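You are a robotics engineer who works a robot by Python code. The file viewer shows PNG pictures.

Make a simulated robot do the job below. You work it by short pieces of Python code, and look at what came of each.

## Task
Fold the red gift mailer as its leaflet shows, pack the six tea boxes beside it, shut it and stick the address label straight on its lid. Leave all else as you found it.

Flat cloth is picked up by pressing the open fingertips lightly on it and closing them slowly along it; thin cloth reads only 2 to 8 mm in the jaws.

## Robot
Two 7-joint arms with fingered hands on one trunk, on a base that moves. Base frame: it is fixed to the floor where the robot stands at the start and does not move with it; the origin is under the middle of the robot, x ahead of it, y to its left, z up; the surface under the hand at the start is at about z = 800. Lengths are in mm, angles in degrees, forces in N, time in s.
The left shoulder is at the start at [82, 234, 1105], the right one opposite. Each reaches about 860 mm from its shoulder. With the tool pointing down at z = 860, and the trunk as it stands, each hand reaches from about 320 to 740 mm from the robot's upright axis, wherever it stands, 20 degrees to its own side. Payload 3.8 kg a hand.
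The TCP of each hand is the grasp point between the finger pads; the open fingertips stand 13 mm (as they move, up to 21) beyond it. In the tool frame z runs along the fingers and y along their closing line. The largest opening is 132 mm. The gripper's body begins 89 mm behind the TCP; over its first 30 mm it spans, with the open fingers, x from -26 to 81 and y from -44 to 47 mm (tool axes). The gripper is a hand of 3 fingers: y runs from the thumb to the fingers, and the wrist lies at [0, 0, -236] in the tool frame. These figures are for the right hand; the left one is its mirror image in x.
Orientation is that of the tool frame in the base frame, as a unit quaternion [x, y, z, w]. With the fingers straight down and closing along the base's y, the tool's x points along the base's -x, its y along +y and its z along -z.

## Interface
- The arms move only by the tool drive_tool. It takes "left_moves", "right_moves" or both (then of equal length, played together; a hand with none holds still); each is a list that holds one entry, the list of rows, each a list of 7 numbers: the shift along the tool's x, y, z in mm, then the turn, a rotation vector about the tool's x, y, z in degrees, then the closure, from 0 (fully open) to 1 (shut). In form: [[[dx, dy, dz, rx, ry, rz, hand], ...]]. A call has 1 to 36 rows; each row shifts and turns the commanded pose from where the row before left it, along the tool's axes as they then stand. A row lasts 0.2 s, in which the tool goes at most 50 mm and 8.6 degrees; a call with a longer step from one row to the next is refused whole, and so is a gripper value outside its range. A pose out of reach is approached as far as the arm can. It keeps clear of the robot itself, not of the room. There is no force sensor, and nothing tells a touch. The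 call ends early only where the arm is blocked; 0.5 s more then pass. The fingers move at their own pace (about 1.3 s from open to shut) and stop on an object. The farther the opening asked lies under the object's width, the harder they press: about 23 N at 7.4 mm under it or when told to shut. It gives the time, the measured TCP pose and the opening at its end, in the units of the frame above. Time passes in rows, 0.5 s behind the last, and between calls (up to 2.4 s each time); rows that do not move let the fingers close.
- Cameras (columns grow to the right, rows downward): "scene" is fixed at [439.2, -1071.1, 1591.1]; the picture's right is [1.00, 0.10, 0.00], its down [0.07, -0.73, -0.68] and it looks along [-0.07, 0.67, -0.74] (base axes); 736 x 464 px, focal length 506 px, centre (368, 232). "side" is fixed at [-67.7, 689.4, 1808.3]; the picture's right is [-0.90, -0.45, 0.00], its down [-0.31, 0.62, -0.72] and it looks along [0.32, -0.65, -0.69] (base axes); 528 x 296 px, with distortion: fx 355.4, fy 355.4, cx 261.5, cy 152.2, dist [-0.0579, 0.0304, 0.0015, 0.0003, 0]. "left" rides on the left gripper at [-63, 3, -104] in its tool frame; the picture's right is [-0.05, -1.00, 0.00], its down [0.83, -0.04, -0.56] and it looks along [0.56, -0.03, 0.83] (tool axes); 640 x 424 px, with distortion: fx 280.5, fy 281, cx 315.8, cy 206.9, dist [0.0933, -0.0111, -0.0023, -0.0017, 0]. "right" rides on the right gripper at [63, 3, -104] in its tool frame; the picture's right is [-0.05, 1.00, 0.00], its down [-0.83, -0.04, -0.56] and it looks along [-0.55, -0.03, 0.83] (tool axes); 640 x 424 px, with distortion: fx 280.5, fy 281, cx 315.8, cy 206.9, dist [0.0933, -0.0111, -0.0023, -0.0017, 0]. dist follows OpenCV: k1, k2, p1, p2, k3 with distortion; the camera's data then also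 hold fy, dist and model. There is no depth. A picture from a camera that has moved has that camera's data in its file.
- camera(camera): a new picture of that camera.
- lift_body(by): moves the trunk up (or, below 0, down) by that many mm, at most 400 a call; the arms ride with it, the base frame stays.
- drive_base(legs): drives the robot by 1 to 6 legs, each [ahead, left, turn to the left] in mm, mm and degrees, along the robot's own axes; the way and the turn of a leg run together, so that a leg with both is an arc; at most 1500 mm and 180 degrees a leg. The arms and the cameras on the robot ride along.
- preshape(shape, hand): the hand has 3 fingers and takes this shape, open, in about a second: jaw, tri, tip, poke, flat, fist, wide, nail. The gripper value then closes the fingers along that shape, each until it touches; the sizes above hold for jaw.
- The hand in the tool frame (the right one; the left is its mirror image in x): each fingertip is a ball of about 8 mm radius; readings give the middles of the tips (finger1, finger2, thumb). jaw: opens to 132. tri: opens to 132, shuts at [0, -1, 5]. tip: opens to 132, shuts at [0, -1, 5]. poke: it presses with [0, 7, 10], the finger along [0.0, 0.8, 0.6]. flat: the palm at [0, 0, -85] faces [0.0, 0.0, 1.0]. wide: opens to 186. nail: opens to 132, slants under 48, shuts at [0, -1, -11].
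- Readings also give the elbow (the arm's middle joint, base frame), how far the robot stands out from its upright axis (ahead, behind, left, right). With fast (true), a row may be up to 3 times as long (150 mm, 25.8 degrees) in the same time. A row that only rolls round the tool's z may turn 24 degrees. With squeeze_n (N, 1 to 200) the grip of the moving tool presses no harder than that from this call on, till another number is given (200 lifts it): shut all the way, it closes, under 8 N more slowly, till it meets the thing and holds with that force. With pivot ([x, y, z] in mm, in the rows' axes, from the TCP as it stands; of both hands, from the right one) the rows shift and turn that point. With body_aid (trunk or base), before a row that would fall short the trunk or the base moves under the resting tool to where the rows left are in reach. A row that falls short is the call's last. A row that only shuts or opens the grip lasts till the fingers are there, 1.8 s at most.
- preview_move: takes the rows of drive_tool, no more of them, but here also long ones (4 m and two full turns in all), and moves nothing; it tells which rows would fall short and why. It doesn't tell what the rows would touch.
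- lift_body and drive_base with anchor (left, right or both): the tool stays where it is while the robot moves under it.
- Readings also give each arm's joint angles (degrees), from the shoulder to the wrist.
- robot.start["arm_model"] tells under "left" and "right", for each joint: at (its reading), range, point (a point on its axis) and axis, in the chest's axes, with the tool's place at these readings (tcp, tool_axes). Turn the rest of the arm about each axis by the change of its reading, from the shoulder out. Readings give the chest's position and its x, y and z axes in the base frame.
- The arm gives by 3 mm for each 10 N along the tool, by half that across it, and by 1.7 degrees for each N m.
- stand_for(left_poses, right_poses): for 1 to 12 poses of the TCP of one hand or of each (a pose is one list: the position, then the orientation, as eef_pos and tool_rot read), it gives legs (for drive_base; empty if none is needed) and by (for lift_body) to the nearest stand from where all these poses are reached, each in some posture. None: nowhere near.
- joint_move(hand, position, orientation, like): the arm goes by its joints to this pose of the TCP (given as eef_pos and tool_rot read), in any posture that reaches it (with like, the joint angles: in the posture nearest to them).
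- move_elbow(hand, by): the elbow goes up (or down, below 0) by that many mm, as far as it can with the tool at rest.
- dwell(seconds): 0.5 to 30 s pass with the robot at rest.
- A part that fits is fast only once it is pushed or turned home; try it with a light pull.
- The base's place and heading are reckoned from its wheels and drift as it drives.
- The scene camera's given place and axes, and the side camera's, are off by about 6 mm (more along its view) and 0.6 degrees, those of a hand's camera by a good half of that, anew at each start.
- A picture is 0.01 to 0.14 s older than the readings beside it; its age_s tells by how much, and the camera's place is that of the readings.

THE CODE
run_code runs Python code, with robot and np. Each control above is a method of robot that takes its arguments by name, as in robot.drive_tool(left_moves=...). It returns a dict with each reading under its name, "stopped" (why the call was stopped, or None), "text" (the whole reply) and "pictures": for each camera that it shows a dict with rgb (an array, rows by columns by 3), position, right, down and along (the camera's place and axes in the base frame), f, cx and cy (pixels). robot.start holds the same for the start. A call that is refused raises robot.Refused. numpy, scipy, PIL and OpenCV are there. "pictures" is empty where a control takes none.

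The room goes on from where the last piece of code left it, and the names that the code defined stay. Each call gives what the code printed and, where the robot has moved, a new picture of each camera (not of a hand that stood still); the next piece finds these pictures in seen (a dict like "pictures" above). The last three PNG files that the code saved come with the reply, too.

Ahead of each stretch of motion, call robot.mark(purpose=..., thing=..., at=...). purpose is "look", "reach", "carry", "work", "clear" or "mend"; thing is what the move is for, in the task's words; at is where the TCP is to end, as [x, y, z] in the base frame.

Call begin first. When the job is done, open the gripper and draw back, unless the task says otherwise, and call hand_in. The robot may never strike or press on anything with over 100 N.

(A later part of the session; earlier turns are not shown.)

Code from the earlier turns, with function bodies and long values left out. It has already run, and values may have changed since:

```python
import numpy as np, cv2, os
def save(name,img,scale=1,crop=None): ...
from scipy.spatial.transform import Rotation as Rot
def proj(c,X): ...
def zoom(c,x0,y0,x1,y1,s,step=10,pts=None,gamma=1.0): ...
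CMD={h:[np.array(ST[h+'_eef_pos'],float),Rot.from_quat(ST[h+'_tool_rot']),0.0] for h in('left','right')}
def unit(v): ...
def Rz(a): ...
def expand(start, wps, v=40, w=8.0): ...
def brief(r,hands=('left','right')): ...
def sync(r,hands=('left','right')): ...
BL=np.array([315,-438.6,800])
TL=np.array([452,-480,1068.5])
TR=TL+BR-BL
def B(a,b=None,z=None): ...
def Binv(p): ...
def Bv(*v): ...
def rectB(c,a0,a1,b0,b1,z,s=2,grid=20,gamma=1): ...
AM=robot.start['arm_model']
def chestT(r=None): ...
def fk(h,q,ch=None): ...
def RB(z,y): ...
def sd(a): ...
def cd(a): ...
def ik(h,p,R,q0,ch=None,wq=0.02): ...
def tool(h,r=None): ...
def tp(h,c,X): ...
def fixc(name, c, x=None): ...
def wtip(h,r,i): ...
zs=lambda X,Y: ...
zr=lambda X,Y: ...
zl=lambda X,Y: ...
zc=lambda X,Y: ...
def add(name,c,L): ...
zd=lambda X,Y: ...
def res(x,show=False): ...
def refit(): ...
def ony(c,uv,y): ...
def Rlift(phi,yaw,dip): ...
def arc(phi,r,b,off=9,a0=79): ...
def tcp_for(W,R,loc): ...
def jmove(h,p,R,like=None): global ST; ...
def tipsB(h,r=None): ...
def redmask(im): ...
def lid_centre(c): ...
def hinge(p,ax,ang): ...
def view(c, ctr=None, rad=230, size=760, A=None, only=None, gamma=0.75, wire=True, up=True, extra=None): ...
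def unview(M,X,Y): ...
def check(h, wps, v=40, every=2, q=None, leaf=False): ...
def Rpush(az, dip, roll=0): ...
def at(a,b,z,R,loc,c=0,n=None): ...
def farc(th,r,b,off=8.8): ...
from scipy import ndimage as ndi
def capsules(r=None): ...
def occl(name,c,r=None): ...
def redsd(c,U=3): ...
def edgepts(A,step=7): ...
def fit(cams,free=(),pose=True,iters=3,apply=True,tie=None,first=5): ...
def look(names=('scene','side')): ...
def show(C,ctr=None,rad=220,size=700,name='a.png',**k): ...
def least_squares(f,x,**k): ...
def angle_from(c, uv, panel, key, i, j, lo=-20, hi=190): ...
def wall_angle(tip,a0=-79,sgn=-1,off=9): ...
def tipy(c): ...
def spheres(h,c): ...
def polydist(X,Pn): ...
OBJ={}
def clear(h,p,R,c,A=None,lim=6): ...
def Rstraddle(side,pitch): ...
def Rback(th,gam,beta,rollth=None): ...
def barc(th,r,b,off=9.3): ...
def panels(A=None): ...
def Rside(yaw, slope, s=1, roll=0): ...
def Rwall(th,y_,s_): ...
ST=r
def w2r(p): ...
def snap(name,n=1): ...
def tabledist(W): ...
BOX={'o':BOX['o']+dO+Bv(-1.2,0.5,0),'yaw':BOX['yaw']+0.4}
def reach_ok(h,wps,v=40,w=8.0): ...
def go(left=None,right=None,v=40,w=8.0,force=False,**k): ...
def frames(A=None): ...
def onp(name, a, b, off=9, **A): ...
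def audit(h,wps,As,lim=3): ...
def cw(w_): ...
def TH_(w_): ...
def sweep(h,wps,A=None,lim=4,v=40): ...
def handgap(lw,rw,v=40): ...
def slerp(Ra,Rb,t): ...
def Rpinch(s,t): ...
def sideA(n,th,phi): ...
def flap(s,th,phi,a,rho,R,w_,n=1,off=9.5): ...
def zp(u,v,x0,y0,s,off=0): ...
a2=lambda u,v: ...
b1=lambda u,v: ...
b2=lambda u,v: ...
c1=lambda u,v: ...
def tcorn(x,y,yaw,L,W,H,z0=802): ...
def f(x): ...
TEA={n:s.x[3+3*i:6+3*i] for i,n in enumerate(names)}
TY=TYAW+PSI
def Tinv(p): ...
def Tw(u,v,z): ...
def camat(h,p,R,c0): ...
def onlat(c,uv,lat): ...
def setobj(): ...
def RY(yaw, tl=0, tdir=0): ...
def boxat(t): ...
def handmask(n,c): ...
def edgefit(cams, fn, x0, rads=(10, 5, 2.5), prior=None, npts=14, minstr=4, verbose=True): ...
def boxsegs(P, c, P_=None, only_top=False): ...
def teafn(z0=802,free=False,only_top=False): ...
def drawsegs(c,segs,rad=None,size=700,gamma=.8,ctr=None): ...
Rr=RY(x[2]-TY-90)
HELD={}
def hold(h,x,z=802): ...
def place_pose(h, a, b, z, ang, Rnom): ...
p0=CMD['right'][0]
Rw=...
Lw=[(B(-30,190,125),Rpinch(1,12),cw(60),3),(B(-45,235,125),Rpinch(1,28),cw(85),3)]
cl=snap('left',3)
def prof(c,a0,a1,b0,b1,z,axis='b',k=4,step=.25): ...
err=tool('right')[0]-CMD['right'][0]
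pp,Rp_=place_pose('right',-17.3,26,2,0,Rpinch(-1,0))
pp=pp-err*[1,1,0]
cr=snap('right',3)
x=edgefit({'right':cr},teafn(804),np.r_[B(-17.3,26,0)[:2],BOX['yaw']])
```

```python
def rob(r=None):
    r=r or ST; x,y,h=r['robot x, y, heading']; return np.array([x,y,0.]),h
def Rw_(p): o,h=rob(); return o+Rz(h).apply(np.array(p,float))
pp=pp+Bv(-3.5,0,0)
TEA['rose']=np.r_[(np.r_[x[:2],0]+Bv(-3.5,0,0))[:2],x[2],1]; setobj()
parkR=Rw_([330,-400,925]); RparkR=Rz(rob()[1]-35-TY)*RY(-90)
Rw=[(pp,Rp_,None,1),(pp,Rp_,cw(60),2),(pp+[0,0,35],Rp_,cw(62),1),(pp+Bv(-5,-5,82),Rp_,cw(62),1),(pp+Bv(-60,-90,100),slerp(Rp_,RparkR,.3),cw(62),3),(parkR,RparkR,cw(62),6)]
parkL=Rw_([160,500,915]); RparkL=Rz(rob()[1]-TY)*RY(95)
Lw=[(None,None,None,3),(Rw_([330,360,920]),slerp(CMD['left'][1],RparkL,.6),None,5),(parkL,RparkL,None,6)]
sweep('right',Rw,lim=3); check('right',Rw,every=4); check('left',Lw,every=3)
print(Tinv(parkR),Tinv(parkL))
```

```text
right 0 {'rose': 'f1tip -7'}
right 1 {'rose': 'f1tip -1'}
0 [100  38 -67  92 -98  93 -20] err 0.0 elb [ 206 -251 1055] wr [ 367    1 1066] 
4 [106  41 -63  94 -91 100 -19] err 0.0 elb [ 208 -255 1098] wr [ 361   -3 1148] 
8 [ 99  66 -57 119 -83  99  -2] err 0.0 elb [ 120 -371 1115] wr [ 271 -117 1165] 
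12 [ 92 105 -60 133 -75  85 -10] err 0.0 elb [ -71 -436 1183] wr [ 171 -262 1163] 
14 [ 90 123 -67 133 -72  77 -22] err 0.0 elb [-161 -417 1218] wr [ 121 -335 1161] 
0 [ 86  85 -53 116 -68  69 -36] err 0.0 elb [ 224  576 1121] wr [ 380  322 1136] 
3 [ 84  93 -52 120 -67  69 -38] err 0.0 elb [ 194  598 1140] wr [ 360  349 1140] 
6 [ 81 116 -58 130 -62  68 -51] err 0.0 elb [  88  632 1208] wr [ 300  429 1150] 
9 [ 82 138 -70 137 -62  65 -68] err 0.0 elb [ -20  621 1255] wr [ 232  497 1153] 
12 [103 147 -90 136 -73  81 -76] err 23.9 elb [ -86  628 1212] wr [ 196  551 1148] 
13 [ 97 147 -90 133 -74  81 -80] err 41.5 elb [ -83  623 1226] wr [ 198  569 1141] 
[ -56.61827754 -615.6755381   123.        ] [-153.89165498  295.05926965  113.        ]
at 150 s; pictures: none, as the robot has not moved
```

```python
parkL=Rw_([305,425,885]); RparkL=Rz(rob()[1]-TY)*RY(226)
RmL=Rz(rob()[1]-TY)*RY(150)
Lw=[(Rw_([420,300,915]),RmL,cw(86),8),(parkL,RparkL,cw(88),10)]
parkR=Rw_([340,-400,885])
Rw=[(pp,Rp_,None,1),(pp,Rp_,cw(60),2),(pp+[0,0,35],Rp_,cw(62),1),(pp+Bv(-5,-5,82),Rp_,cw(62),1),(pp+Bv(-60,-110,95),slerp(Rp_,RparkR,.3),cw(62),4),(parkR,RparkR,cw(62),7)]
check('left',Lw,every=4); sweep('left',Lw,lim=20); check('right',Rw,every=5); sweep('right',Rw,lim=10)
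robot.mark(purpose='clear',thing='rose tea box',at=[float(v) for v in parkR])
r=go(left=Lw,right=Rw)
robot.mark(purpose='reach',thing='white tea box',at=[float(v) for v in np.r_[TEA['white'][:2],970]])
r=robot.lift_body(by=85); ST=r; sync(r); print(r['text'])
```

```text
0 [ 87  87 -53 118 -71  70 -28] err 0.0 elb [ 217  582 1129] wr [ 371  325 1140] 
4 [ 90  92 -56 123 -77  79   4] err 0.0 elb [ 201  591 1148] wr [ 349  331 1152] 
8 [ 90  96 -59 124 -79  87  30] err 0.0 elb [ 185  601 1158] wr [ 342  347 1148] 
12 [ 86 110 -62 131 -77  78  51] err 0.0 elb [ 116  629 1191] wr [ 307  405 1136] 
16 [ 83 124 -69 134 -76  69  70] err 0.0 elb [  47  634 1224] wr [ 272  464 1124] 
17 [ 82 127 -71 134 -76  67  74] err 0.0 elb [  32  632 1232] wr [ 263  478 1121] 
0 [100  38 -67  92 -98  93 -20] err 0.0 elb [ 206 -251 1055] wr [ 367    1 1066] 
5 [105  46 -61 100 -90 100 -15] err 0.0 elb [ 194 -281 1099] wr [ 344  -28 1151] 
10 [ 94  77 -56 124 -83  95  -4] err 0.0 elb [  68 -406 1122] wr [ 247 -168 1149] 
15 [ 87 119 -71 132 -78  72 -20] err 0.0 elb [-142 -424 1208] wr [ 130 -337 1121] 
right 0 {'rose': 'f1tip -7'}
right 1 {'rose': 'f1tip -1'}
right 2 {'rose': 'f1tip 4'}
left pos [266.1 480.5 883.6] err [ 2.7  2.2 -1.4] rot err [-0.2 -0.   0. ] w 87.1 J [80.9, 127.7, -70.1, 133.9, -75.3, 66.4, 73.4] elb [33.1, 632.3, 1230.4]
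right pos [ 131.7 -335.6  885.6] err [1.3 1.  0.6] rot err [ 0.  -0.3  0. ] w 62.0 J [75.6, 120.2, -60.1, 131.8, -75.9, 69.8, -20.4] elb [-138.0, -421.8, 1218.4]
t 154.5 stopped None
clock: 156.1
left_eef_pos: [265.2, 480.7, 968.2]
left_tool_rot: [0.884, -0.467, 0.002, 0.002]
left_width: 87.1
left_shape: jaw
left_fingertips: [[-11.9, 51.2, 4.7], [12.0, 52.4, 5.2], [0.4, -52.8, 3.8]]
left_joint angles: [46.3, 112.1, -47.4, 124.5, -76.8, 71.4, 75.8]
left_elbow: [32.8, 649.6, 1291.8]
right_eef_pos: [132.1, -337.2, 968.0]
right_tool_rot: [0.919, -0.395, -0.002, 0.002]
right_width: 62.0
right_shape: jaw
right_fingertips: [[11.4, 38.5, 5.6], [-12.4, 38.7, 5.1], [-0.3, -39.8, 3.5]]
right_joint angles: [44.1, 100.7, -37.9, 121.0, -81.5, 81.5, -18.5]
right_elbow: [-150.9, -433.3, 1245.6]
trunk travel left (down, up): [-479.0, 2.0]
robot x, y, heading: [-121.3, 124.0, -11.7]
stands out: [415.0, 280.0, 620.0, 626.0]
chest position: [-134.5, 125.8, 1179.9]
chest axes: [[0.9703, -0.1965, -0.1409], [0.1984, 0.9801, 0.0001], [0.1381, -0.028, 0.99]]
at 156 s; pictures: scene, right, left, side
```

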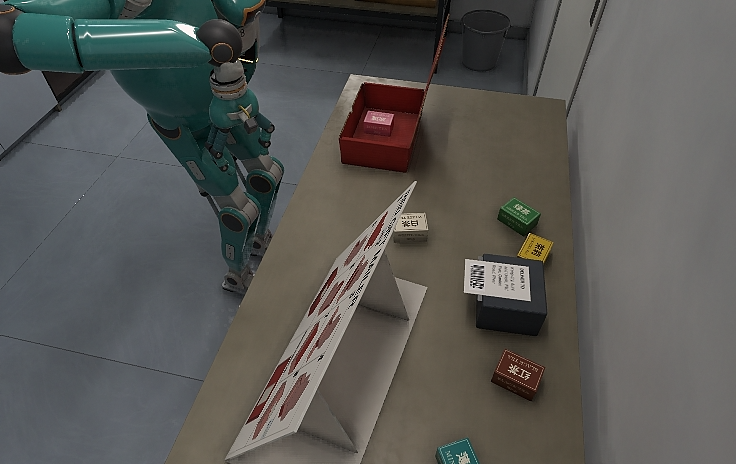

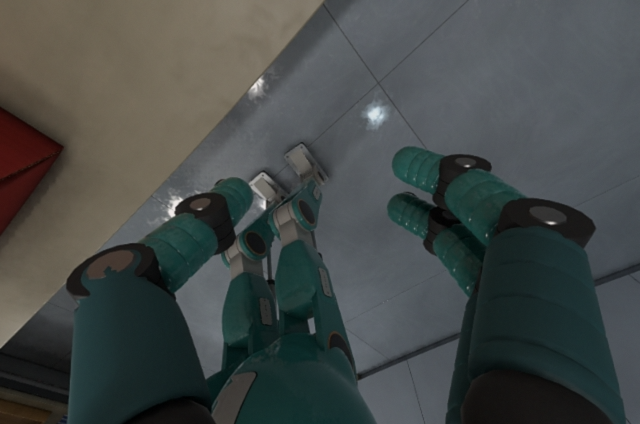

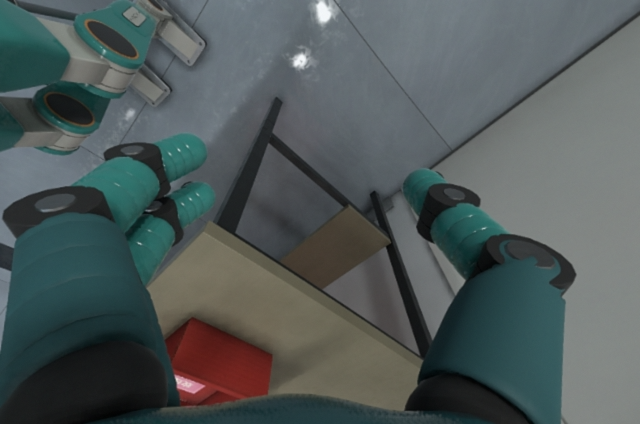

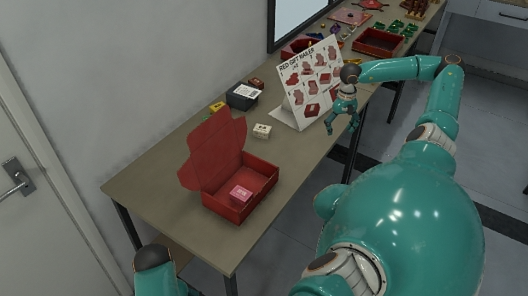

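```python
LEAF=[w2r(p) for p in(TL,TR,BL)]
def leafdist(X):
    X=np.atleast_2d(X); A_,B_,C_=LEAF; U=unit(B_-A_);V=unit(C_-A_); d=X-A_
    a=np.clip(d@U,0,408);b=np.clip(d@V,0,305)
    return np.linalg.norm(d-a[:,None]*U-b[:,None]*V,axis=1)
def armgaps(h,q,ch=None,c=.35):
    t,Rm,pts,_=fk(h,q,ch); s=np.linspace(0,1,9)[:,None]
    X=np.vstack([pts[1]+(pts[3]-pts[1])*s,pts[3]+(pts[5]-pts[3])*s]); rr=np.r_[[62]*9,np.linspace(58,48,9)]
    Sx,_=spheres(h,c); H=Sx[:,:3]@Rm.T+t; P=panels(); XB=Binv(X); HB=Binv(H[::2])
    return dict(armleaf=(leafdist(X)-rr).min(),handleaf=(leafdist(H)-Sx[:,3]).min(),armlid=min((polydist(XB,P[k])-rr).min() for k in('lid','tuck','dR','dL')),handlid=min((polydist(HB,P[k])-Sx[::2,3]).min() for k in('lid','tuck','dR','dL')))
def standT(u,v,hd):
    o,h=rob(); o2=Tw(u,v,0)*[1,1,0]; M=Rz(hd+TY-h); cp,cR=chestT()
    return (o2+M.apply(cp-o),M.as_matrix()@cR),(lambda p:o2+M.apply(np.array(p)-o)),M
print('shoulder',Rz(-rob()[1]).apply(fk('left',ST['left_joint angles'])[2][1]-rob()[0]))
def tpos(n,z): return np.r_[TEA[n][:2],802+z]
def simulate(ch,q,keys,pr=True):
    worst={}; p,R=keys[0][1],keys[0][2]; out=[]
    for nm,p2,R2 in keys:
        w_={}; emax=0; q4=[]
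        for (pi,Ri,_) in expand((p,R,0),[(p2,R2,0)],60,15):
            q,e=ik('left',pi,Ri,q,ch); emax=max(emax,e); q4.append(q[3])
            for k,v in armgaps('left',q,ch).items(): w_[k]=min(w_.get(k,1e9),v)
        p,R=p2,R2
        if pr: print(f'{nm:8}',q.round().astype(int),'e',round(emax,1),'elb',Tinv(fk('left',q,ch)[2][3]).round().astype(int),{k:int(v) for k,v in w_.items()})
        out.append(q)
    return out
for st in[(-175,-830,-35),(-180,-815,-42)]:
    ch,mv,M=standT(*st); print(st,'S',Tinv(fk('left',ST['left_joint angles'],ch)[2][1]).round(),'hand',Tinv(mv(CMD['left'][0])).round())
    ty={n:TEA[n][2]-TY for n in TEA}
    keys=[('start',mv(CMD['left'][0]),M*CMD['left'][1]),('white',tpos('white',25),RY(196)),('up',Tw(220,-560,120),RY(190)),('place',B(-20,78,120),RY(180)),('down',B(-20,78,27),RY(180)),('up',B(-20,60,120),RY(180)),
     ('via',Tw(190,-520,125),RY(165)),('via',Tw(330,-570,125),RY(155)),('green',tpos('green',25),RY(145)),
     ('via',Tw(420,-600,140),RY(160)),('via',Tw(450,-750,150),RY(160)),('black',tpos('black',120),RY(163)),('black',tpos('black',25),RY(163)),('via',Tw(470,-900,130),RY(140)),('mint',tpos('mint',120),RY(120)),('mint',tpos('mint',25),RY(120))]
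    simulate(ch,np.array(ST['left_joint angles']),keys)
```

```text
shoulder [  20.9127332   240.2836171  1180.94652221]
(-175, -830, -35) S [ -20. -645.  379.] hand [ 321. -655.  166.]
start    [ 46 112 -48 124 -76  71  75] e 0.0 elb [ 172 -410  491] {'armleaf': 104, 'handleaf': 25, 'armlid': 158, 'handlid': 142}
white    [ 31 110 -63 127 -97  46  85] e 0.0 elb [ 176 -404  469] {'armleaf': 64, 'handleaf': 37, 'armlid': 94, 'handlid': 55}
up       [ 37 136 -68 142 -81  40  66] e 0.0 elb [  85 -415  580] {'armleaf': 106, 'handleaf': 86, 'armlid': 116, 'handlid': 41}
place    [  61  145 -130   91  -35   45  -45] e 0.3 elb [  -4 -373  552] {'armleaf': 195, 'handleaf': 166, 'armlid': 69, 'handlid': -2}
down     [  54  123 -147   88   11   31  -78] e 0.1 elb [ 102 -373  504] {'armleaf': 277, 'handleaf': 459, 'armlid': 82, 'handlid': 43}
up       [  34  138 -122   97   -3   37  -66] e 0.0 elb [  65 -404  578] {'armleaf': 278, 'handleaf': 456, 'armlid': 89, 'handlid': 43}
via      [ 22 147 -70 144 -69  25  22] e 8.9 elb [  69 -460  627] {'armleaf': 195, 'handleaf': 163, 'armlid': 74, 'handlid': 16}
via      [ 22 124 -46 120 -69  51  21] e 0.0 elb [ 144 -420  541] {'armleaf': 130, 'handleaf': 103, 'armlid': 129, 'handlid': 22}
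green    [ 35  87 -47  65 -82  70 -15] e 0.0 elb [ 229 -440  359] {'armleaf': 144, 'handleaf': 137, 'armlid': 34, 'handlid': 88}
via      [ 37 104 -42 100 -78  74  25] e 0.0 elb [ 197 -416  451] {'armleaf': 154, 'handleaf': 121, 'armlid': 56, 'handlid': 149}
via      [ 60  79 -46  90 -92  92  40] e 0.0 elb [ 274 -508  374] {'armleaf': 103, 'handleaf': 96, 'armlid': 77, 'handlid': 194}
black    [  76   52  -54   55 -102   93   34] e 0.0 elb [ 305 -664  348] {'armleaf': 35, 'handleaf': 136, 'armlid': 126, 'handlid': 337}
black    [  70   46  -56   48 -104   83   31] e 0.0 elb [ 295 -678  304] {'armleaf': -13, 'handleaf': 194, 'armlid': 185, 'handlid': 434}
via      [  75   54  -54   68 -100   94   22] e 0.0 elb [ 305 -651  349] {'armleaf': 14, 'handleaf': 151, 'armlid': 180, 'handlid': 427}
mint     [  87   29  -60   40 -103   92    2] e 0.0 elb [ 269 -801  355] {'armleaf': 20, 'handleaf': 143, 'armlid': 218, 'handlid': 468}
mint     [  82   22  -61   29 -105   82   -4] e 0.0 elb [ 248 -822  312] {'armleaf': -17, 'handleaf': 145, 'armlid': 287, 'handlid': 557}
(-180, -815, -42) S [  -4. -650.  379.] hand [ 334. -702.  166.]
start    [ 46 112 -48 124 -76  71  75] e 0.0 elb [ 216 -441  491] {'armleaf': 93, 'handleaf': -7, 'armlid': 159, 'handlid': 188}
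white    [ 29 117 -69 130 -98  37  89] e 0.0 elb [ 201 -432  500] {'armleaf': 49, 'handleaf': 10, 'armlid': 99, 'handlid': 55}
up       [ 15 147 -64 144 -67  21  55] e 2.4 elb [ 123 -495  631] {'armleaf': 106, 'handleaf': 86, 'armlid': 116, 'handlid': 41}
place    [  19  129 -132   93   34   44  -96] e 13.0 elb [ 151 -426  554] {'armleaf': 191, 'handleaf': 163, 'armlid': 65, 'handlid': -7}
down     [  22  113 -140   90   54   41 -108] e 0.0 elb [ 188 -407  476] {'armleaf': 256, 'handleaf': 459, 'armlid': 76, 'handlid': 43}
up       [  12  130 -126   98   36   42  -98] e 0.0 elb [ 155 -436  562] {'armleaf': 264, 'handleaf': 456, 'armlid': 89, 'handlid': 43}
via      [ 42 147 -90 144 -78  34  27] e 21.8 elb [  69 -428  602] {'armleaf': 185, 'handleaf': 156, 'armlid': 73, 'handlid': 17}
via      [ 47 129 -74 124 -72  50  22] e 0.0 elb [ 149 -418  545] {'armleaf': 130, 'handleaf': 103, 'armlid': 129, 'handlid': 22}
green    [ 45  99 -78  71 -62  56 -18] e 0.0 elb [ 253 -457  417] {'armleaf': 144, 'handleaf': 137, 'armlid': 77, 'handlid': 88}
via      [ 53 116 -68 105 -71  65  24] e 0.0 elb [ 204 -431  496] {'armleaf': 154, 'handleaf': 121, 'armlid': 99, 'handlid': 149}
via      [ 66  92 -63  95 -82  81  41] e 0.0 elb [ 283 -506  428] {'armleaf': 121, 'handleaf': 96, 'armlid': 124, 'handlid': 194}
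black    [ 77  64 -67  63 -89  86  39] e 0.0 elb [ 323 -649  378] {'armleaf': 69, 'handleaf': 136, 'armlid': 144, 'handlid': 337}
black    [ 70  59 -69  57 -92  77  37] e 0.0 elb [ 318 -663  332] {'armleaf': 20, 'handleaf': 194, 'armlid': 187, 'handlid': 434}
via      [ 77  66 -67  74 -89  87  26] e 0.0 elb [ 322 -640  384] {'armleaf': 49, 'handleaf': 151, 'armlid': 191, 'handlid': 427}
mint     [ 87  41 -70  50 -93  88   8] e 0.0 elb [ 296 -786  370] {'armleaf': 42, 'handleaf': 143, 'armlid': 226, 'handlid': 468}
mint     [ 80  35 -72  42 -95  79   4] e 0.0 elb [ 282 -800  321] {'armleaf': -6, 'handleaf': 145, 'armlid': 276, 'handlid': 557}
at 156 s; pictures: none, as the robot has not moved
```

```python
def ik_elb(h,p,R,q0,dz,ch=None):
    rng=np.array(AM[h]['range'],float); q=np.array(q0,float); Rm=R.as_matrix(); z0=fk(h,q,ch)[2][3][2]
    for t in np.linspace(0,1,6)[1:]:
        q0=np.clip(q,rng[:,0]+.1,rng[:,1]-.1)
        def f(q):
            tt,Rt,pts,_=fk(h,q,ch); return np.r_[tt-p,200*Rot.from_matrix(Rt@Rm.T).as_rotvec(),.1*(pts[3][2]-z0-dz*t),.01*(q-q0)]
        q=least_squares(f,q0,bounds=(rng[:,0],rng[:,1])).x
    return q
def simulate(ch,q,keys,h='left'):
    p,R=keys[0][1],keys[0][2]; out=[]
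    for key in keys:
        nm,p2,R2=key[:3]; w_={}; emax=0; q4=[]
        for (pi,Ri,_) in expand((p,R,0),[(p2,R2,0)],60,15):
            q,e=ik(h,pi,Ri,q,ch); emax=max(emax,e); q4.append(q[3])
            for k,v in armgaps(h,q,ch).items(): w_[k]=min(w_.get(k,1e9),v)
        if len(key)>3: q=ik_elb(h,p2,R2,q,key[3],ch)
        p,R=p2,R2
        print(f'{nm:8}',q.round().astype(int),'e',round(emax,1),'q4',int(max(q4)),'elb',Tinv(fk(h,q,ch)[2][3]).round().astype(int),[int(v) for k,v in w_.items()])
        out.append(q)
    return out
for st in[(-170,-905,-35)]:
    ch,mv,M=standT(*st); print(st,'S',Tinv(fk('left',ST['left_joint angles'],ch)[2][1]).round(),'hand',Tinv(mv(CMD['left'][0])).round())
    q0,_=ik('left',tpos('white',130),RY(196),ST['left_joint angles'],ch)
    cor=lambda y:[('via',Tw(205,-535,120),RY(y)),('via',Tw(160,-440,120),RY(y))]
    keys=[('start',tpos('white',130),RY(196)),('white',tpos('white',25),RY(196)),('up',Tw(250,-565,100),RY(193))]+cor(188)+[('place',B(-20,78,120),RY(180)),('down',B(-20,78,27),RY(180)),('up',B(-20,78,110),RY(180))]+cor(170)[::-1]+[
     ('via',Tw(330,-560,125),RY(155)),('green',tpos('green',100),RY(145)),('green',tpos('green',25),RY(145)),('via',Tw(330,-560,125),RY(155))]+cor(170)+[('place',B(-20,-26,120),RY(180)),('down',B(-20,-26,27),RY(180)),('up',B(-20,-26,110),RY(180))]+cor(170)[::-1]+[
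     ('via',Tw(330,-560,125),RY(165)),('via',Tw(440,-640,140),RY(160)),('via',Tw(470,-750,150),RY(160),50),('black',tpos('black',120),RY(163)),('black',tpos('black',25),RY(163)),('via',Tw(470,-900,130),RY(140)),('mint',tpos('mint',120),RY(120)),('mint',tpos('mint',25),RY(120))]
    simulate(ch,q0,keys)
```

```text
(-170, -905, -35) S [ -15. -720.  379.] hand [ 326. -730.  166.]
start    [ 45 134 -75 128 -72  47  55] e 0.0 q4 128 elb [  89 -475  563] [113, 74, 169, 63]
white    [ 38 119 -81 124 -90  36  68] e 0.0 q4 127 elb [ 153 -473  503] [76, 72, 102, 53]
up       [ 43 136 -84 131 -76  38  50] e 0.0 q4 131 elb [  83 -476  568] [98, 83, 110, 34]
via      [ 45 146 -93 136 -73  36  34] e 0.0 q4 135 elb [  30 -482  593] [175, 142, 136, 57]
via      [ 15 147 -97 127  -9  19 -40] e 4.5 q4 131 elb [  79 -537  627] [222, 192, 101, 23]
place    [  44  123 -147   70   19   53  -84] e 0.0 q4 116 elb [ 109 -453  514] [261, 300, 92, 37]
down     [  24  103 -146   67   52   54 -100] e 0.0 q4 69 elb [ 163 -453  424] [232, 459, 80, 43]
up       [  25  117 -138   71   33   55  -92] e 0.0 q4 70 elb [ 135 -459  498] [244, 465, 88, 42]
via      [  5 147 -92 127  13  20 -77] e 0.0 q4 127 elb [ 105 -555  627] [266, 244, 90, 35]
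via      [ 19 147 -78 136 -51  21  -1] e 4.5 q4 135 elb [  79 -537  627] [175, 142, 106, 35]
via      [ 19 133 -58 115 -54  41  -4] e 0.0 q4 129 elb [ 128 -508  575] [138, 113, 132, 22]
green    [ 34  98 -49  62 -70  73 -27] e 0.0 q4 103 elb [ 214 -494  412] [158, 141, 102, 81]
green    [ 32  90 -51  57 -73  67 -28] e 0.0 q4 59 elb [ 224 -503  369] [169, 250, 80, 192]
via      [ 24 132 -61 115 -57  42  -2] e 0.0 q4 115 elb [ 124 -500  570] [138, 113, 91, 65]
via      [ 22 147 -80 136 -55  23   3] e 0.0 q4 135 elb [  72 -529  624] [142, 114, 132, 22]
via      [ 15 147 -97 127  -9  19 -58] e 4.5 q4 131 elb [  79 -537  627] [222, 192, 101, 35]
place    [  30  138 -120  100    0   35  -68] e 0.0 q4 119 elb [  72 -485  584] [264, 286, 94, 39]
down     [  45  125 -137   96   10   25  -77] e 0.0 q4 98 elb [ 105 -454  520] [262, 357, 82, 43]
up       [  31  137 -121  100    1   34  -69] e 0.0 q4 100 elb [  77 -482  578] [263, 364, 88, 42]
via      [ 14 147 -96 127  -7  19 -60] e 0.0 q4 127 elb [  82 -539  627] [265, 244, 93, 35]
via      [ 19 147 -78 136 -51  21  -1] e 4.5 q4 135 elb [  79 -537  627] [175, 142, 106, 35]
via      [ 16 133 -57 115 -52  40   5] e 0.0 q4 129 elb [ 130 -513  579] [138, 115, 132, 21]
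via      [ 26 105 -33  94 -75  74  18] e 0.0 q4 108 elb [ 195 -486  452] [130, 100, 149, 108]
via      [ 69  92 -68  89 -81  81  29] e 0.0 q4 92 elb [ 255 -547  430] [98, 111, 120, 245]
black    [ 78  68 -70  68 -87  84  35] e 0.0 q4 84 elb [ 306 -664  387] [67, 149, 174, 344]
black    [ 70  62 -72  63 -90  74  33] e 0.0 q4 66 elb [ 305 -678  341] [17, 194, 204, 434]
via      [ 78  70 -70  80 -87  84  22] e 0.0 q4 80 elb [ 304 -653  394] [47, 151, 208, 427]
mint     [ 85  48 -72  66 -91  86  10] e 0.0 q4 77 elb [ 308 -780  377] [49, 143, 243, 468]
mint     [ 78  43 -75  60 -94  77   8] e 0.0 q4 64 elb [ 300 -792  328] [1, 145, 291, 557]
at 156 s; pictures: none, as the robot has not moved
```

```python
for st in[(-158,-930,-30)]:
    ch,mv,M=standT(*st); print(st,'S',Tinv(fk('left',ST['left_joint angles'],ch)[2][1]).round(),'hand',Tinv(mv(CMD['left'][0])).round())
    q0,_=ik('left',tpos('white',130),RY(196),ST['left_joint angles'],ch)
    cor=lambda y:[('via',Tw(225,-550,120),RY(y)),('via',Tw(165,-480,120),RY(y))]
    keys=[('start',tpos('white',130),RY(196),-170),('white',tpos('white',25),RY(196)),('up',Tw(250,-575,100),RY(193))]+cor(188)+[('place',B(-20,78,120),RY(180)),('down',B(-20,78,27),RY(180)),('up',B(-20,78,110),RY(180))]+cor(170)[::-1]+[
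     ('via',Tw(330,-575,125),RY(155)),('green',tpos('green',100),RY(145)),('green',tpos('green',25),RY(145)),('via',Tw(330,-575,125),RY(155))]+cor(170)+[('place',B(-20,-26,120),RY(180)),('down',B(-20,-26,27),RY(180)),('up',B(-20,-26,110),RY(180))]+cor(170)[::-1]+[
     ('via',Tw(330,-575,125),RY(165)),('via',Tw(440,-640,140),RY(160),200),('via',Tw(470,-750,150),RY(160)),('black',tpos('black',120),RY(163)),('black',tpos('black',25),RY(163)),('via',Tw(470,-900,130),RY(140)),('mint',tpos('mint',120),RY(120)),('mint',tpos('mint',25),RY(120)),('mint',tpos('mint',120),RY(120)),('via',Tw(470,-750,150),RY(120)),('via',Tw(440,-640,140),RY(110)),('via',Tw(330,-575,125),RY(100))]+cor(90)+[('place',B(47,0,120),RY(90,20))]
    simulate(ch,q0,keys)
```

```text
(-158, -930, -30) S [ -20. -732.  379.] hand [ 321. -713.  166.]
start    [ 133  141 -133  125  -96   87   56] e 0.0 q4 126 elb [  35 -423  383] [113, 74, 169, 63]
white    [ 114  121 -147  120  -98   51   63] e 0.0 q4 122 elb [ 105 -447  454] [76, 72, 97, 53]
up       [ 109  139 -126  129  -95   70   52] e 0.0 q4 129 elb [  15 -422  439] [93, 78, 113, 43]
via      [ 105  147 -119  131  -92   74   41] e 0.0 q4 131 elb [ -31 -421  440] [155, 123, 141, 44]
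via      [ 26 147 -91 131 -45  23  -3] e 1.1 q4 131 elb [  37 -526  621] [196, 164, 117, 34]
place    [  78  134 -145   62  -27   57  -59] e 0.0 q4 121 elb [  21 -435  496] [264, 258, 90, 33]
down     [ 117  147 -147   56  -71   66  -43] e 16.7 q4 58 elb [ -21 -418  394] [268, 456, 72, 36]
up       [ 103  147 -135   61  -65   69  -45] e 0.0 q4 60 elb [ -37 -421  439] [268, 465, 88, 42]
via      [ 24 147 -90 131 -43  22 -23] e 1.0 q4 130 elb [  41 -529  623] [237, 206, 89, 33]
via      [  9 145 -64 132 -45  23  -3] e 0.0 q4 131 elb [  90 -554  623] [155, 122, 124, 31]
via      [  4 133 -42 113 -51  40  -6] e 0.0 q4 123 elb [ 129 -528  577] [126, 99, 145, 48]
green    [ 34  89 -35  58 -84  82 -28] e 0.0 q4 101 elb [ 207 -501  375] [149, 132, 89, 88]
green    [ 32  82 -37  53 -87  75 -30] e 0.0 q4 55 elb [ 213 -512  335] [156, 250, 76, 192]
via      [ 16 129 -49 114 -59  45   0] e 0.0 q4 113 elb [ 119 -505  561] [126, 99, 76, 79]
via      [ 17 143 -68 132 -54  26   5] e 0.0 q4 131 elb [  76 -535  615] [133, 103, 141, 31]
via      [ 24 147 -90 131 -42  22 -23] e 1.0 q4 132 elb [  41 -530  623] [196, 164, 117, 42]
place    [  49  141 -121   96  -28   40  -48] e 0.0 q4 120 elb [  13 -471  568] [264, 261, 95, 36]
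down     [  63  128 -141   92  -20   29  -54] e 0.0 q4 94 elb [  54 -447  511] [264, 357, 82, 43]
up       [  49  139 -122   96  -27   39  -48] e 0.0 q4 96 elb [  17 -468  562] [264, 364, 88, 42]
via      [ 23 147 -90 131 -41  22 -24] e 1.0 q4 130 elb [  43 -531  623] [237, 206, 93, 35]
via      [  8 145 -63 132 -43  22  -5] e 0.0 q4 131 elb [  92 -557  624] [155, 122, 124, 31]
via      [ -1 135 -40 113 -46  38   1] e 0.0 q4 123 elb [ 134 -541  584] [126, 100, 145, 44]
via      [-38 147  -8  88 -18  45 -16] e 0.0 q4 106 elb [ 207 -635  568] [123, 92, 191, 117]
via      [-51 147  22  79 -36  55   6] e 0.0 q4 84 elb [ 231 -651  537] [139, 111, 292, 245]
black    [-66 147  51  78 -57  51  29] e 50.0 q4 78 elb [ 250 -658  497] [122, 143, 285, 344]
black    [-66 147  40  88 -58  32  32] e 90.0 q4 87 elb [ 251 -653  494] [72, 100, 280, 351]
via      [-66 147  56  83 -61  55  13] e 59.8 q4 85 elb [ 250 -659  499] [95, 115, 284, 382]
mint     [-66 147  63  97 -71  43  12] e 110.5 q4 96 elb [ 249 -661  502] [99, 74, 290, 423]
mint     [-66 147  52 102 -75  29  15] e 150.1 q4 101 elb [ 250 -658  498] [47, 46, 287, 403]
mint     [-66 147  63  97 -71  43  12] e 128.1 q4 99 elb [ 249 -661  502] [71, 61, 289, 426]
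via      [-66 137  51  78 -58  65 -23] e 80.4 q4 93 elb [ 234 -603  497] [107, 86, 247, 295]
via      [-64 120  49  86 -65  66 -39] e 0.0 q4 85 elb [ 189 -522  488] [131, 110, 188, 191]
via      [-65  95  55 110 -82  71 -44] e 0.0 q4 109 elb [  85 -430  454] [123, 94, 130, 74]
via      [-66  73  58 129 -92  79 -53] e 0.0 q4 128 elb [ -24 -396  415] [133, 92, 130, 36]
via      [-66  54  61 129 -95  87 -69] e 0.0 q4 129 elb [-123 -403  376] [196, 130, 118, 37]
place    [ -58   47   66   92  -93   75 -111] e 0.0 q4 121 elb [-137 -412  330] [284, 216, 98, 18]
at 156 s; pictures: none, as the robot has not moved
```

```python
print([np.round(AM['right'][k][:4],2).tolist() for k in('axis','point','at')])
for st in[(-160,-520,30)]:
    ch,mv,M=standT(*st); print(st,'S',Tinv(fk('right',ST['right_joint angles'],ch)[2][1]).round(),'hand',Tinv(mv(CMD['right'][0])).round(),'left',Tinv(mv(CMD['left'][0])).round())
    q0,_=ik('right',tpos('white',130),RY(16),ST['right_joint angles'],ch)
    cor=lambda y:[('via',Tw(225,-550,120),RY(y)),('via',Tw(165,-480,120),RY(y))]
    keys=[('start',tpos('white',130),RY(16)),('white',tpos('white',25),RY(16)),('up',Tw(250,-575,100),RY(13))]+cor(8)+[('place',B(-20,78,120),RY(0)),('down',B(-20,78,27),RY(0)),('up',B(-20,78,110),RY(0))]+cor(-10)[::-1]+[
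     ('via',Tw(330,-575,125),RY(-25)),('green',tpos('green',100),RY(-35)),('green',tpos('green',25),RY(-35)),('via',Tw(330,-575,125),RY(-25))]+cor(-10)+[('place',B(-20,-26,120),RY(0)),('down',B(-20,-26,27),RY(0)),('up',B(-20,-26,110),RY(0))]+cor(-10)[::-1]+[
     ('via',Tw(330,-575,125),RY(-15)),('via',Tw(440,-640,140),RY(-17)),('via',Tw(470,-750,150),RY(-17)),('black',tpos('black',120),RY(-17)),('black',tpos('black',25),RY(-17)),('via',Tw(470,-900,130),RY(-40)),('mint',tpos('mint',120),RY(-60)),('mint',tpos('mint',25),RY(-60)),('mint',tpos('mint',120),RY(-60)),('via',Tw(470,-750,150),RY(-60)),('via',Tw(440,-640,140),RY(-70)),('via',Tw(330,-575,125),RY(-80))]+cor(-90)+[('place',B(47,0,120),RY(-90,20))]
    simulate(ch,q0,keys,'right')
```

```text
[[[0.0, -0.96, 0.3], [-0.99, -0.04, -0.13], [0.0, -0.96, 0.27], [-0.94, 0.09, 0.33]], [[20.0, -173.9, 0.0], [22.9, -242.9, 0.2], [23.2, -336.0, 26.2], [34.2, -545.9, 113.6]], [8.06, 105.57, 61.99, 124.4]]
(-160, -520, 30) S [ -20. -718.  379.] hand [ 336. -696.  166.] left [-109.    3.  166.]
start    [  56   80  -46  128  -93   90 -105] e 0.0 q4 128 elb [ 255 -890  369] [41, 74, 169, 66]
white    [  47   73  -54  123 -108   82 -107] e 0.0 q4 126 elb [ 251 -885  314] [-18, 72, 102, 56]
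up       [ 54  75 -49 132 -99  90 -95] e 0.0 q4 132 elb [ 262 -874  341] [1, 78, 114, 49]
via      [ 59  70 -50 135 -97  95 -82] e 0.0 q4 134 elb [ 277 -844  336] [7, 123, 141, 53]
via      [ 67  52 -56 134 -99 101 -66] e 0.0 q4 135 elb [ 297 -744  305] [-23, 164, 118, 31]
place    [  88    8  -63   73 -105   97  -71] e 0.0 q4 124 elb [ 214 -491  327] [-15, 258, 41, 32]
down     [  81    5  -69   67 -111   89  -74] e 0.0 q4 70 elb [ 200 -495  282] [163, 459, 40, 42]
up       [  87    8  -64   72 -106   96  -71] e 0.0 q4 72 elb [ 213 -491  323] [166, 465, 40, 42]
via      [  66   51  -55  134 -100  102  -48] e 0.0 q4 134 elb [ 295 -743  300] [-28, 194, 39, 31]
via      [ 58  69 -48 135 -97  95 -64] e 0.0 q4 135 elb [ 276 -844  332] [-14, 122, 124, 36]
via      [ 57  74 -46 117 -95  93 -71] e 0.0 q4 126 elb [ 267 -867  350] [15, 99, 145, 41]
green    [  72   52  -53   63 -103   92  -91] e 0.0 q4 105 elb [ 303 -731  332] [2, 132, 164, 92]
green    [  68   47  -55   58 -106   85  -94] e 0.0 q4 60 elb [ 296 -721  297] [-31, 250, 168, 194]
via      [ 58  75 -47 117 -95  92 -71] e 0.0 q4 116 elb [ 267 -867  353] [-22, 99, 154, 88]
via      [ 59  70 -49 135 -97  95 -64] e 0.0 q4 134 elb [ 277 -844  335] [6, 103, 141, 36]
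via      [  67   52  -56  134 -100  101  -48] e 0.0 q4 135 elb [ 296 -744  304] [-24, 160, 118, 35]
place    [  81   24  -63  102 -103  100  -60] e 0.0 q4 124 elb [ 267 -574  310] [-12, 255, 51, 34]
down     [  73   22  -70   97 -112   92  -63] e 0.0 q4 100 elb [ 255 -583  263] [75, 357, 33, 42]
up       [  80   24  -64  101 -104   99  -60] e 0.0 q4 101 elb [ 266 -575  305] [80, 364, 42, 42]
via      [ 67  52 -56 134 -99 101 -48] e 0.0 q4 134 elb [ 297 -744  307] [-21, 194, 67, 34]
via      [ 59  70 -50 135 -97  94 -64] e 0.0 q4 135 elb [ 277 -844  339] [-7, 122, 124, 36]
via      [ 58  75 -48 117 -94  91 -81] e 0.0 q4 126 elb [ 268 -868  357] [22, 100, 145, 38]
via      [  59   79  -47   95  -92   91 -104] e 0.0 q4 110 elb [ 262 -880  372] [36, 92, 193, 125]
via      [  52   90  -45   87  -86   87 -121] e 0.0 q4 92 elb [ 228 -926  402] [61, 111, 307, 253]
black    [  46   90  -46   64  -82   82 -147] e 0.0 q4 81 elb [ 221 -935  393] [65, 149, 364, 344]
black    [  41   82  -48   59  -85   73 -148] e 0.0 q4 62 elb [ 229 -923  346] [11, 194, 360, 426]
via      [  36  102  -46   77  -73   75 -122] e 0.0 q4 76 elb [ 186 -962  435] [50, 151, 367, 433]
mint     [  24  108  -55   61  -53   67 -131] e 0.0 q4 73 elb [ 163 -974  454] [93, 143, 368, 473]
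mint     [  23   97  -57   56  -56   60 -131] e 0.0 q4 59 elb [ 179 -974  394] [26, 145, 371, 560]
mint     [  24  108  -55   61  -53   67 -131] e 0.0 q4 60 elb [ 163 -974  454] [60, 143, 370, 558]
via      [ 52  90 -45  87 -85  86 -78] e 0.0 q4 87 elb [ 228 -926  403] [77, 129, 355, 296]
via      [ 59  79 -47  95 -91  91 -51] e 0.0 q4 94 elb [ 262 -880  374] [45, 110, 261, 197]
via      [ 59  75 -48 117 -94  91 -16] e 0.0 q4 117 elb [ 268 -868  358] [29, 94, 163, 79]
via      [ 59  70 -50 135 -97  94  16] e 0.0 q4 134 elb [ 277 -844  338] [9, 88, 141, 43]
via      [ 67  52 -56 134 -99 100  32] e 0.0 q4 135 elb [ 297 -744  307] [-21, 129, 118, 32]
place    [  86   21  -70   96 -118  103   29] e 0.0 q4 126 elb [ 260 -549  332] [-11, 215, 50, 18]
at 156 s; pictures: none, as the robot has not moved
```

```python
for st,dz in[((-160,-520,30),120),((-165,-490,30),120)]:
    ch,mv,M=standT(*st); print(st,'S',Tinv(fk('right',ST['right_joint angles'],ch)[2][1]).round(),'hand',Tinv(mv(CMD['right'][0])).round(),'left',Tinv(mv(CMD['left'][0])).round())
    q0,_=ik('right',tpos('white',130),RY(16),ST['right_joint angles'],ch); q0=ik_elb('right',tpos('white',130),RY(16),q0,dz,ch)
    simulate(ch,q0,keys,'right')
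```

```text
(-160, -520, 30) S [ -20. -718.  379.] hand [ 336. -696.  166.] left [-109.    3.  166.]
start    [ 105   86 -107  129  -86   65 -106] e 0.0 q4 129 elb [ 254 -864  488] [93, 74, 169, 66]
white    [  92   77 -112  124 -101   54  -99] e 0.0 q4 127 elb [ 281 -832  440] [21, 72, 102, 56]
up       [ 101   80 -107  133  -93   62  -92] e 0.0 q4 132 elb [ 270 -839  476] [52, 78, 114, 49]
via      [ 105   76 -105  135  -90   64  -81] e 0.0 q4 135 elb [ 277 -815  485] [111, 123, 141, 53]
via      [ 107   59 -101  135  -90   65  -63] e 0.0 q4 135 elb [ 296 -717  483] [126, 164, 118, 31]
place    [108  13 -92  73 -76  74 -71] e 0.0 q4 125 elb [ 212 -482  433] [149, 258, 83, 32]
down     [100   7 -98  67 -81  67 -72] e 0.0 q4 70 elb [ 204 -472  376] [200, 459, 52, 42]
up       [108  12 -93  73 -76  73 -71] e 0.0 q4 72 elb [ 212 -481  427] [204, 465, 66, 42]
via      [ 107   59 -101  135  -90   65  -45] e 0.0 q4 134 elb [ 296 -716  485] [142, 194, 79, 31]
via      [ 105   76 -105  135  -90   64  -63] e 0.0 q4 135 elb [ 277 -814  486] [111, 122, 124, 36]
via      [ 103   81 -106  118  -83   65  -72] e 0.0 q4 127 elb [ 267 -841  482] [95, 99, 145, 41]
green    [  95   56 -101   63  -70   71  -93] e 0.0 q4 106 elb [ 307 -716  425] [95, 132, 164, 92]
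green    [  88   51 -102   58  -71   64  -94] e 0.0 q4 61 elb [ 309 -701  382] [54, 250, 180, 194]
via      [ 102   81 -104  118  -83   66  -72] e 0.0 q4 117 elb [ 268 -843  479] [74, 99, 154, 88]
via      [ 103   77 -104  135  -90   65  -63] e 0.0 q4 135 elb [ 278 -816  482] [97, 103, 141, 36]
via      [ 106   59 -100  135  -91   66  -45] e 0.0 q4 135 elb [ 297 -718  479] [123, 160, 118, 35]
place    [107  30 -93 102 -82  70 -59] e 0.0 q4 125 elb [ 266 -560  455] [146, 255, 87, 34]
down     [  99   25 -100   97  -91   63  -57] e 0.0 q4 100 elb [ 263 -545  397] [150, 357, 43, 42]
up       [106  29 -94 102 -83  69 -58] e 0.0 q4 101 elb [ 266 -559  449] [159, 364, 58, 42]
via      [105  59 -99 135 -91  66 -45] e 0.0 q4 134 elb [ 298 -719  477] [136, 194, 86, 34]
via      [ 103   77 -103  135  -91   66  -63] e 0.0 q4 135 elb [ 278 -817  480] [108, 122, 124, 36]
via      [ 101   82 -103  118  -83   67  -82] e 0.0 q4 127 elb [ 268 -844  477] [92, 100, 145, 38]
via      [  98   85 -102   96  -75   70 -106] e 0.0 q4 111 elb [ 261 -860  471] [94, 92, 193, 125]
via      [  96   94 -103   88  -73   72 -124] e 0.0 q4 92 elb [ 230 -906  472] [119, 111, 307, 253]
black    [  85   94 -104   65  -63   69 -151] e 0.0 q4 82 elb [ 231 -913  451] [108, 149, 363, 344]
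black    [  74   86 -105   60  -57   58 -154] e 0.0 q4 63 elb [ 252 -895  407] [58, 194, 356, 426]
via      [  85  104 -103   77  -67   68 -125] e 0.0 q4 77 elb [ 192 -948  466] [85, 151, 363, 433]
mint     [  76  108 -110   61  -51   65 -132] e 0.0 q4 74 elb [ 169 -967  464] [99, 143, 363, 473]
mint     [  63   98 -113   56  -36   53 -139] e 0.0 q4 59 elb [ 203 -949  421] [46, 145, 363, 560]
mint     [  73  108 -107   61  -51   65 -132] e 0.0 q4 61 elb [ 169 -968  464] [72, 143, 363, 558]
via      [ 90  95 -95  88 -74  73 -81] e 0.0 q4 88 elb [ 230 -910  464] [103, 129, 355, 296]
via      [ 93  85 -95  96 -77  72 -53] e 0.0 q4 95 elb [ 261 -865  460] [108, 110, 261, 197]
via      [ 95  82 -96 118 -85  69 -17] e 0.0 q4 117 elb [ 269 -849  463] [87, 94, 163, 79]
via      [ 97  77 -95 135 -91  69  17] e 0.0 q4 135 elb [ 280 -824  462] [90, 88, 141, 43]
via      [ 99  60 -93 135 -92  71  35] e 0.0 q4 135 elb [ 303 -727  455] [109, 129, 118, 32]
place    [108  24 -95  97 -98  80  36] e 0.0 q4 127 elb [ 251 -532  448] [126, 215, 85, 18]
(-165, -490, 30) S [ -25. -688.  379.] hand [ 331. -666.  166.] left [-114.   33.  166.]
start    [ 114   90 -119  130  -86   62 -111] e 0.0 q4 129 elb [ 231 -853  504] [99, 74, 169, 66]
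white    [  99   80 -123  125 -100   49 -102] e 0.0 q4 128 elb [ 267 -813  462] [32, 72, 102, 56]
up       [ 109   85 -119  134  -93   58  -96] e 0.0 q4 134 elb [ 249 -828  495] [61, 78, 114, 49]
via      [ 112   81 -117  137  -91   60  -85] e 0.0 q4 137 elb [ 256 -807  506] [121, 123, 141, 53]
via      [ 113   63 -111  138  -91   59  -64] e 0.0 q4 138 elb [ 281 -708  511] [142, 164, 118, 31]
place    [112  18 -98  82 -72  68 -69] e 0.0 q4 130 elb [ 220 -472  460] [178, 258, 89, 32]
down     [ 104   12 -103   77  -78   61  -68] e 0.0 q4 80 elb [ 215 -457  402] [217, 459, 53, 42]
up       [111  18 -98  82 -73  67 -68] e 0.0 q4 81 elb [ 220 -470  454] [222, 465, 70, 42]
via      [ 114   63 -111  138  -91   58  -46] e 0.0 q4 138 elb [ 281 -707  512] [164, 194, 85, 31]
via      [ 113   81 -117  137  -91   60  -67] e 0.0 q4 138 elb [ 256 -807  506] [121, 122, 124, 36]
via      [ 111   85 -117  119  -81   61  -77] e 0.0 q4 128 elb [ 248 -827  500] [101, 99, 145, 41]
green    [  98   59 -109   65  -64   67  -96] e 0.0 q4 107 elb [ 299 -700  442] [108, 132, 164, 92]
green    [  91   54 -110   60  -65   60  -98] e 0.0 q4 63 elb [ 304 -685  398] [73, 250, 179, 194]
via      [ 109   85 -115  119  -82   62  -77] e 0.0 q4 118 elb [ 248 -829  496] [88, 99, 154, 88]
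via      [ 110   82 -114  137  -91   61  -67] e 0.0 q4 137 elb [ 257 -810  501] [106, 103, 141, 36]
via      [ 112   64 -109  139  -91   60  -46] e 0.0 q4 138 elb [ 283 -711  505] [139, 160, 118, 35]
place    [112  34 -99 109 -80  64 -58] e 0.0 q4 130 elb [ 263 -549  482] [173, 255, 92, 34]
down     [ 103   28 -106  104  -90   57  -55] e 0.0 q4 106 elb [ 264 -528  423] [175, 357, 45, 42]
up       [ 111   34 -100  108  -81   63  -57] e 0.0 q4 108 elb [ 264 -547  476] [184, 364, 63, 42]
via      [ 111   64 -108  139  -91   61  -46] e 0.0 q4 138 elb [ 284 -713  502] [156, 194, 88, 34]
via      [ 109   82 -113  137  -91   62  -67] e 0.0 q4 138 elb [ 257 -811  498] [118, 122, 124, 36]
via      [ 107   86 -113  119  -82   63  -86] e 0.0 q4 128 elb [ 249 -831  493] [99, 100, 145, 38]
via      [ 104   87 -112   95  -73   67 -111] e 0.0 q4 111 elb [ 246 -840  484] [98, 92, 193, 125]
via      [ 102   96 -112   86  -70   70 -130] e 0.0 q4 91 elb [ 218 -881  480] [120, 111, 307, 253]
black    [  89   93 -113   59  -57   68 -158] e 0.0 q4 78 elb [ 229 -879  452] [108, 149, 347, 344]
black    [  75   85 -112   53  -49   58 -162] e 0.0 q4 56 elb [ 250 -860  404] [54, 194, 335, 426]
via      [  90  103 -111   72  -63   68 -131] e 0.0 q4 71 elb [ 189 -916  467] [84, 151, 347, 433]
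mint     [  77  104 -117   50  -42   67 -141] e 0.0 q4 67 elb [ 180 -928  453] [95, 143, 349, 473]
mint     [  59   93 -117   44  -26   57 -149] e 0.0 q4 48 elb [ 209 -912  399] [34, 145, 348, 560]
mint     [  74  104 -113   51  -43   67 -141] e 0.0 q4 50 elb [ 179 -929  452] [66, 143, 349, 558]
via      [  93   96 -101   86  -72   72  -86] e 0.0 q4 85 elb [ 217 -887  470] [100, 129, 349, 296]
via      [  96   88 -101   95  -76   70  -57] e 0.0 q4 95 elb [ 246 -848  469] [109, 110, 261, 197]
via      [  99   87 -102  119  -84   67  -21] e 0.0 q4 118 elb [ 250 -840  474] [92, 94, 163, 79]
via      [ 100   83 -101  138  -92   67   13] e 0.0 q4 137 elb [ 259 -822  475] [97, 88, 141, 43]
via      [102  65 -98 139 -93  68  33] e 0.0 q4 138 elb [ 291 -726  470] [120, 129, 118, 32]
place    [109  29 -98 103 -98  77  39] e 0.0 q4 131 elb [ 255 -523  462] [142, 215, 88, 18]
at 156 s; pictures: none, as the robot has not moved
```

```python
S=snap('scene',6); cr=snap('right',3); cl=snap('left',3); D=snap('side',6)
o,hd=rob()
def RF(p): return (Rz(-hd).apply(np.array(p)-o)).round()
def circ(z,r_,x0=0): return np.array([Rw_([x0+r_*cd(t),r_*sd(t),z]) for t in range(0,361,10)])
ims=[]
for c,box in((S,(60,0,330,310)),(cr,(130,114,400,424))):
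    im=zoom(c,*box,3,gamma=.7)
    for z,r_,col in((800,150,(255,255,0)),(740,150,(0,255,0))):
        u=(proj(c,circ(z,r_))-box[:2]+.5)*3; cv2.polylines(im,[u.astype(np.int32)],False,col,1,cv2.LINE_AA)
    ims.append(im)
save('a.png',np.hstack(ims))
```

```text
at 156 s; pictures: a.png
```

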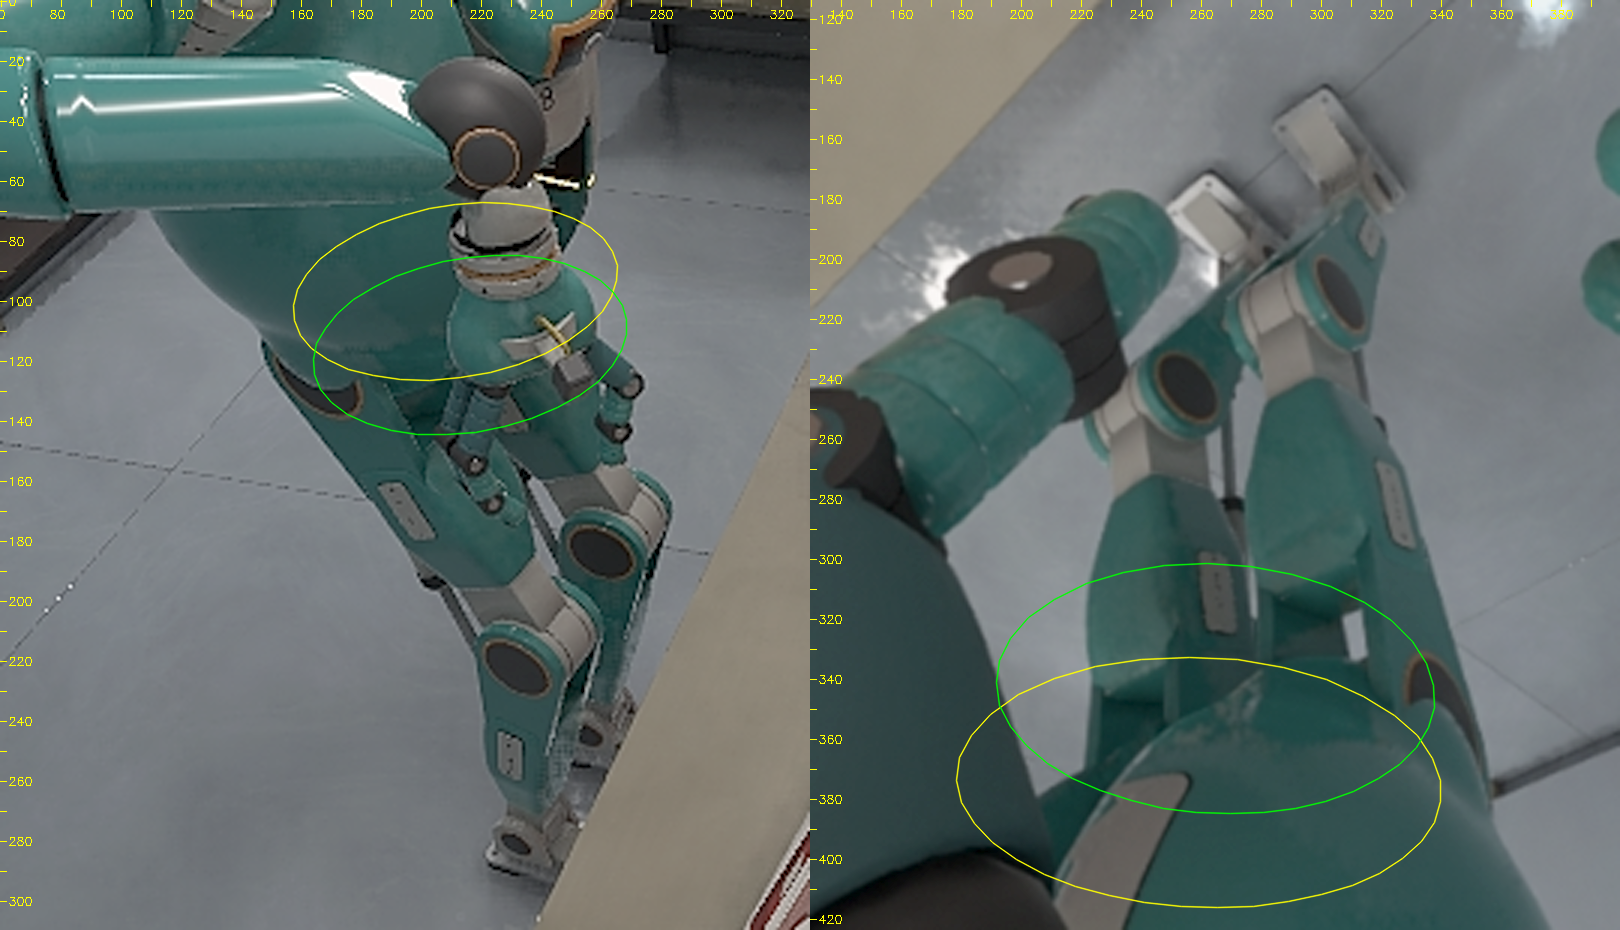

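```python
def arc_leg(u,v,hdT):
    o,h=rob(); d=Rz(-h).apply(Tw(u,v,0)*[1,1,0]-o)[:2]; th=np.radians(hdT+TY-h)
    V=np.eye(2) if abs(th)<1e-4 else np.array([[np.sin(th),-(1-np.cos(th))],[1-np.cos(th),np.sin(th)]])/th
    return [float(t) for t in np.linalg.solve(V,d)]+[float(np.degrees(th))]
def leg_path(leg,n=8):
    o,h=rob(); out=[]
    for t in np.linspace(0,1,n+1)[1:]:
        th=np.radians(leg[2]*t); V=np.eye(2) if abs(th)<1e-4 else np.array([[np.sin(th),-(1-np.cos(th))],[1-np.cos(th),np.sin(th)]])/th
        d=V@np.array(leg[:2])*t; o2=o+Rz(h).apply([*d,0]); M=Rz(leg[2]*t); cp,cR=chestT(); out.append((o2,(o2+M.apply(cp-o),M.as_matrix()@cR)))
    return out
st=(-163,-512,30); ch,mv,M=standT(*st); o,h=rob()
tgt=o+M.inv().apply(np.r_[TEA['white'][:2],0]+Rz(TY).apply([-10,5,0])-Tw(st[0],st[1],0)*[1,1,0])+[0,0,802+140]
Rt=M.inv()*RY(16)
robot.mark(purpose='reach',thing='white tea box',at=[float(v) for v in tpos('white',140)])
r=go(right=[(tgt,Rt,cw(88))])
r=robot.move_elbow(hand='right',by=float(802+500-ST['right_elbow'][2])); ST=r; brief(r,['right'])
leg=arc_leg(*st); print(leg)
for o2,ch in leg_path(leg):
    print(Tinv(o2).round()[:2],{h:[int(v) for v in armgaps(h,ST[h+'_joint angles'],ch).values()] for h in('left','right')})
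```

```text
right pos [ 152.5 -220.9  944.2] err [-0.7  0.5  2.2] rot err [-0.1 -0.3 -0.2] w 85.3 J [52.6, 79.7, -40.7, 130.1, -91.9, 92.9, -104.3] elb [-62.3, -428.8, 1166.0]
t 159.4 stopped None
right pos [ 152.5 -220.8  944.3] err [-0.7  0.6  2.3] rot err [ 0.2 -0.3 -0.3] w 85.3 J [106.8, 87.1, -107.9, 130.7, -85.2, 65.9, -105.0] elb [-49.5, -406.3, 1298.6]
t 161.6 stopped None
[116.90298325566118, -360.9712885833965, 34.6]
[-341. -236.] {'left': [864, 872, 431, 394], 'right': [325, 218, 281, 210]}
[-325. -281.] {'left': [833, 853, 429, 392], 'right': [289, 185, 259, 181]}
[-305. -324.] {'left': [800, 832, 426, 389], 'right': [253, 154, 237, 154]}
[-283. -366.] {'left': [767, 810, 424, 387], 'right': [217, 129, 217, 130]}
[-257. -406.] {'left': [732, 788, 421, 384], 'right': [181, 113, 199, 111]}
[-228. -443.] {'left': [697, 764, 416, 381], 'right': [150, 108, 186, 100]}
[-197. -479.] {'left': [662, 740, 409, 378], 'right': [123, 92, 178, 84]}
[-163. -512.] {'left': [626, 716, 401, 374], 'right': [107, 82, 175, 71]}
at 162 s; pictures: scene, right, side
```

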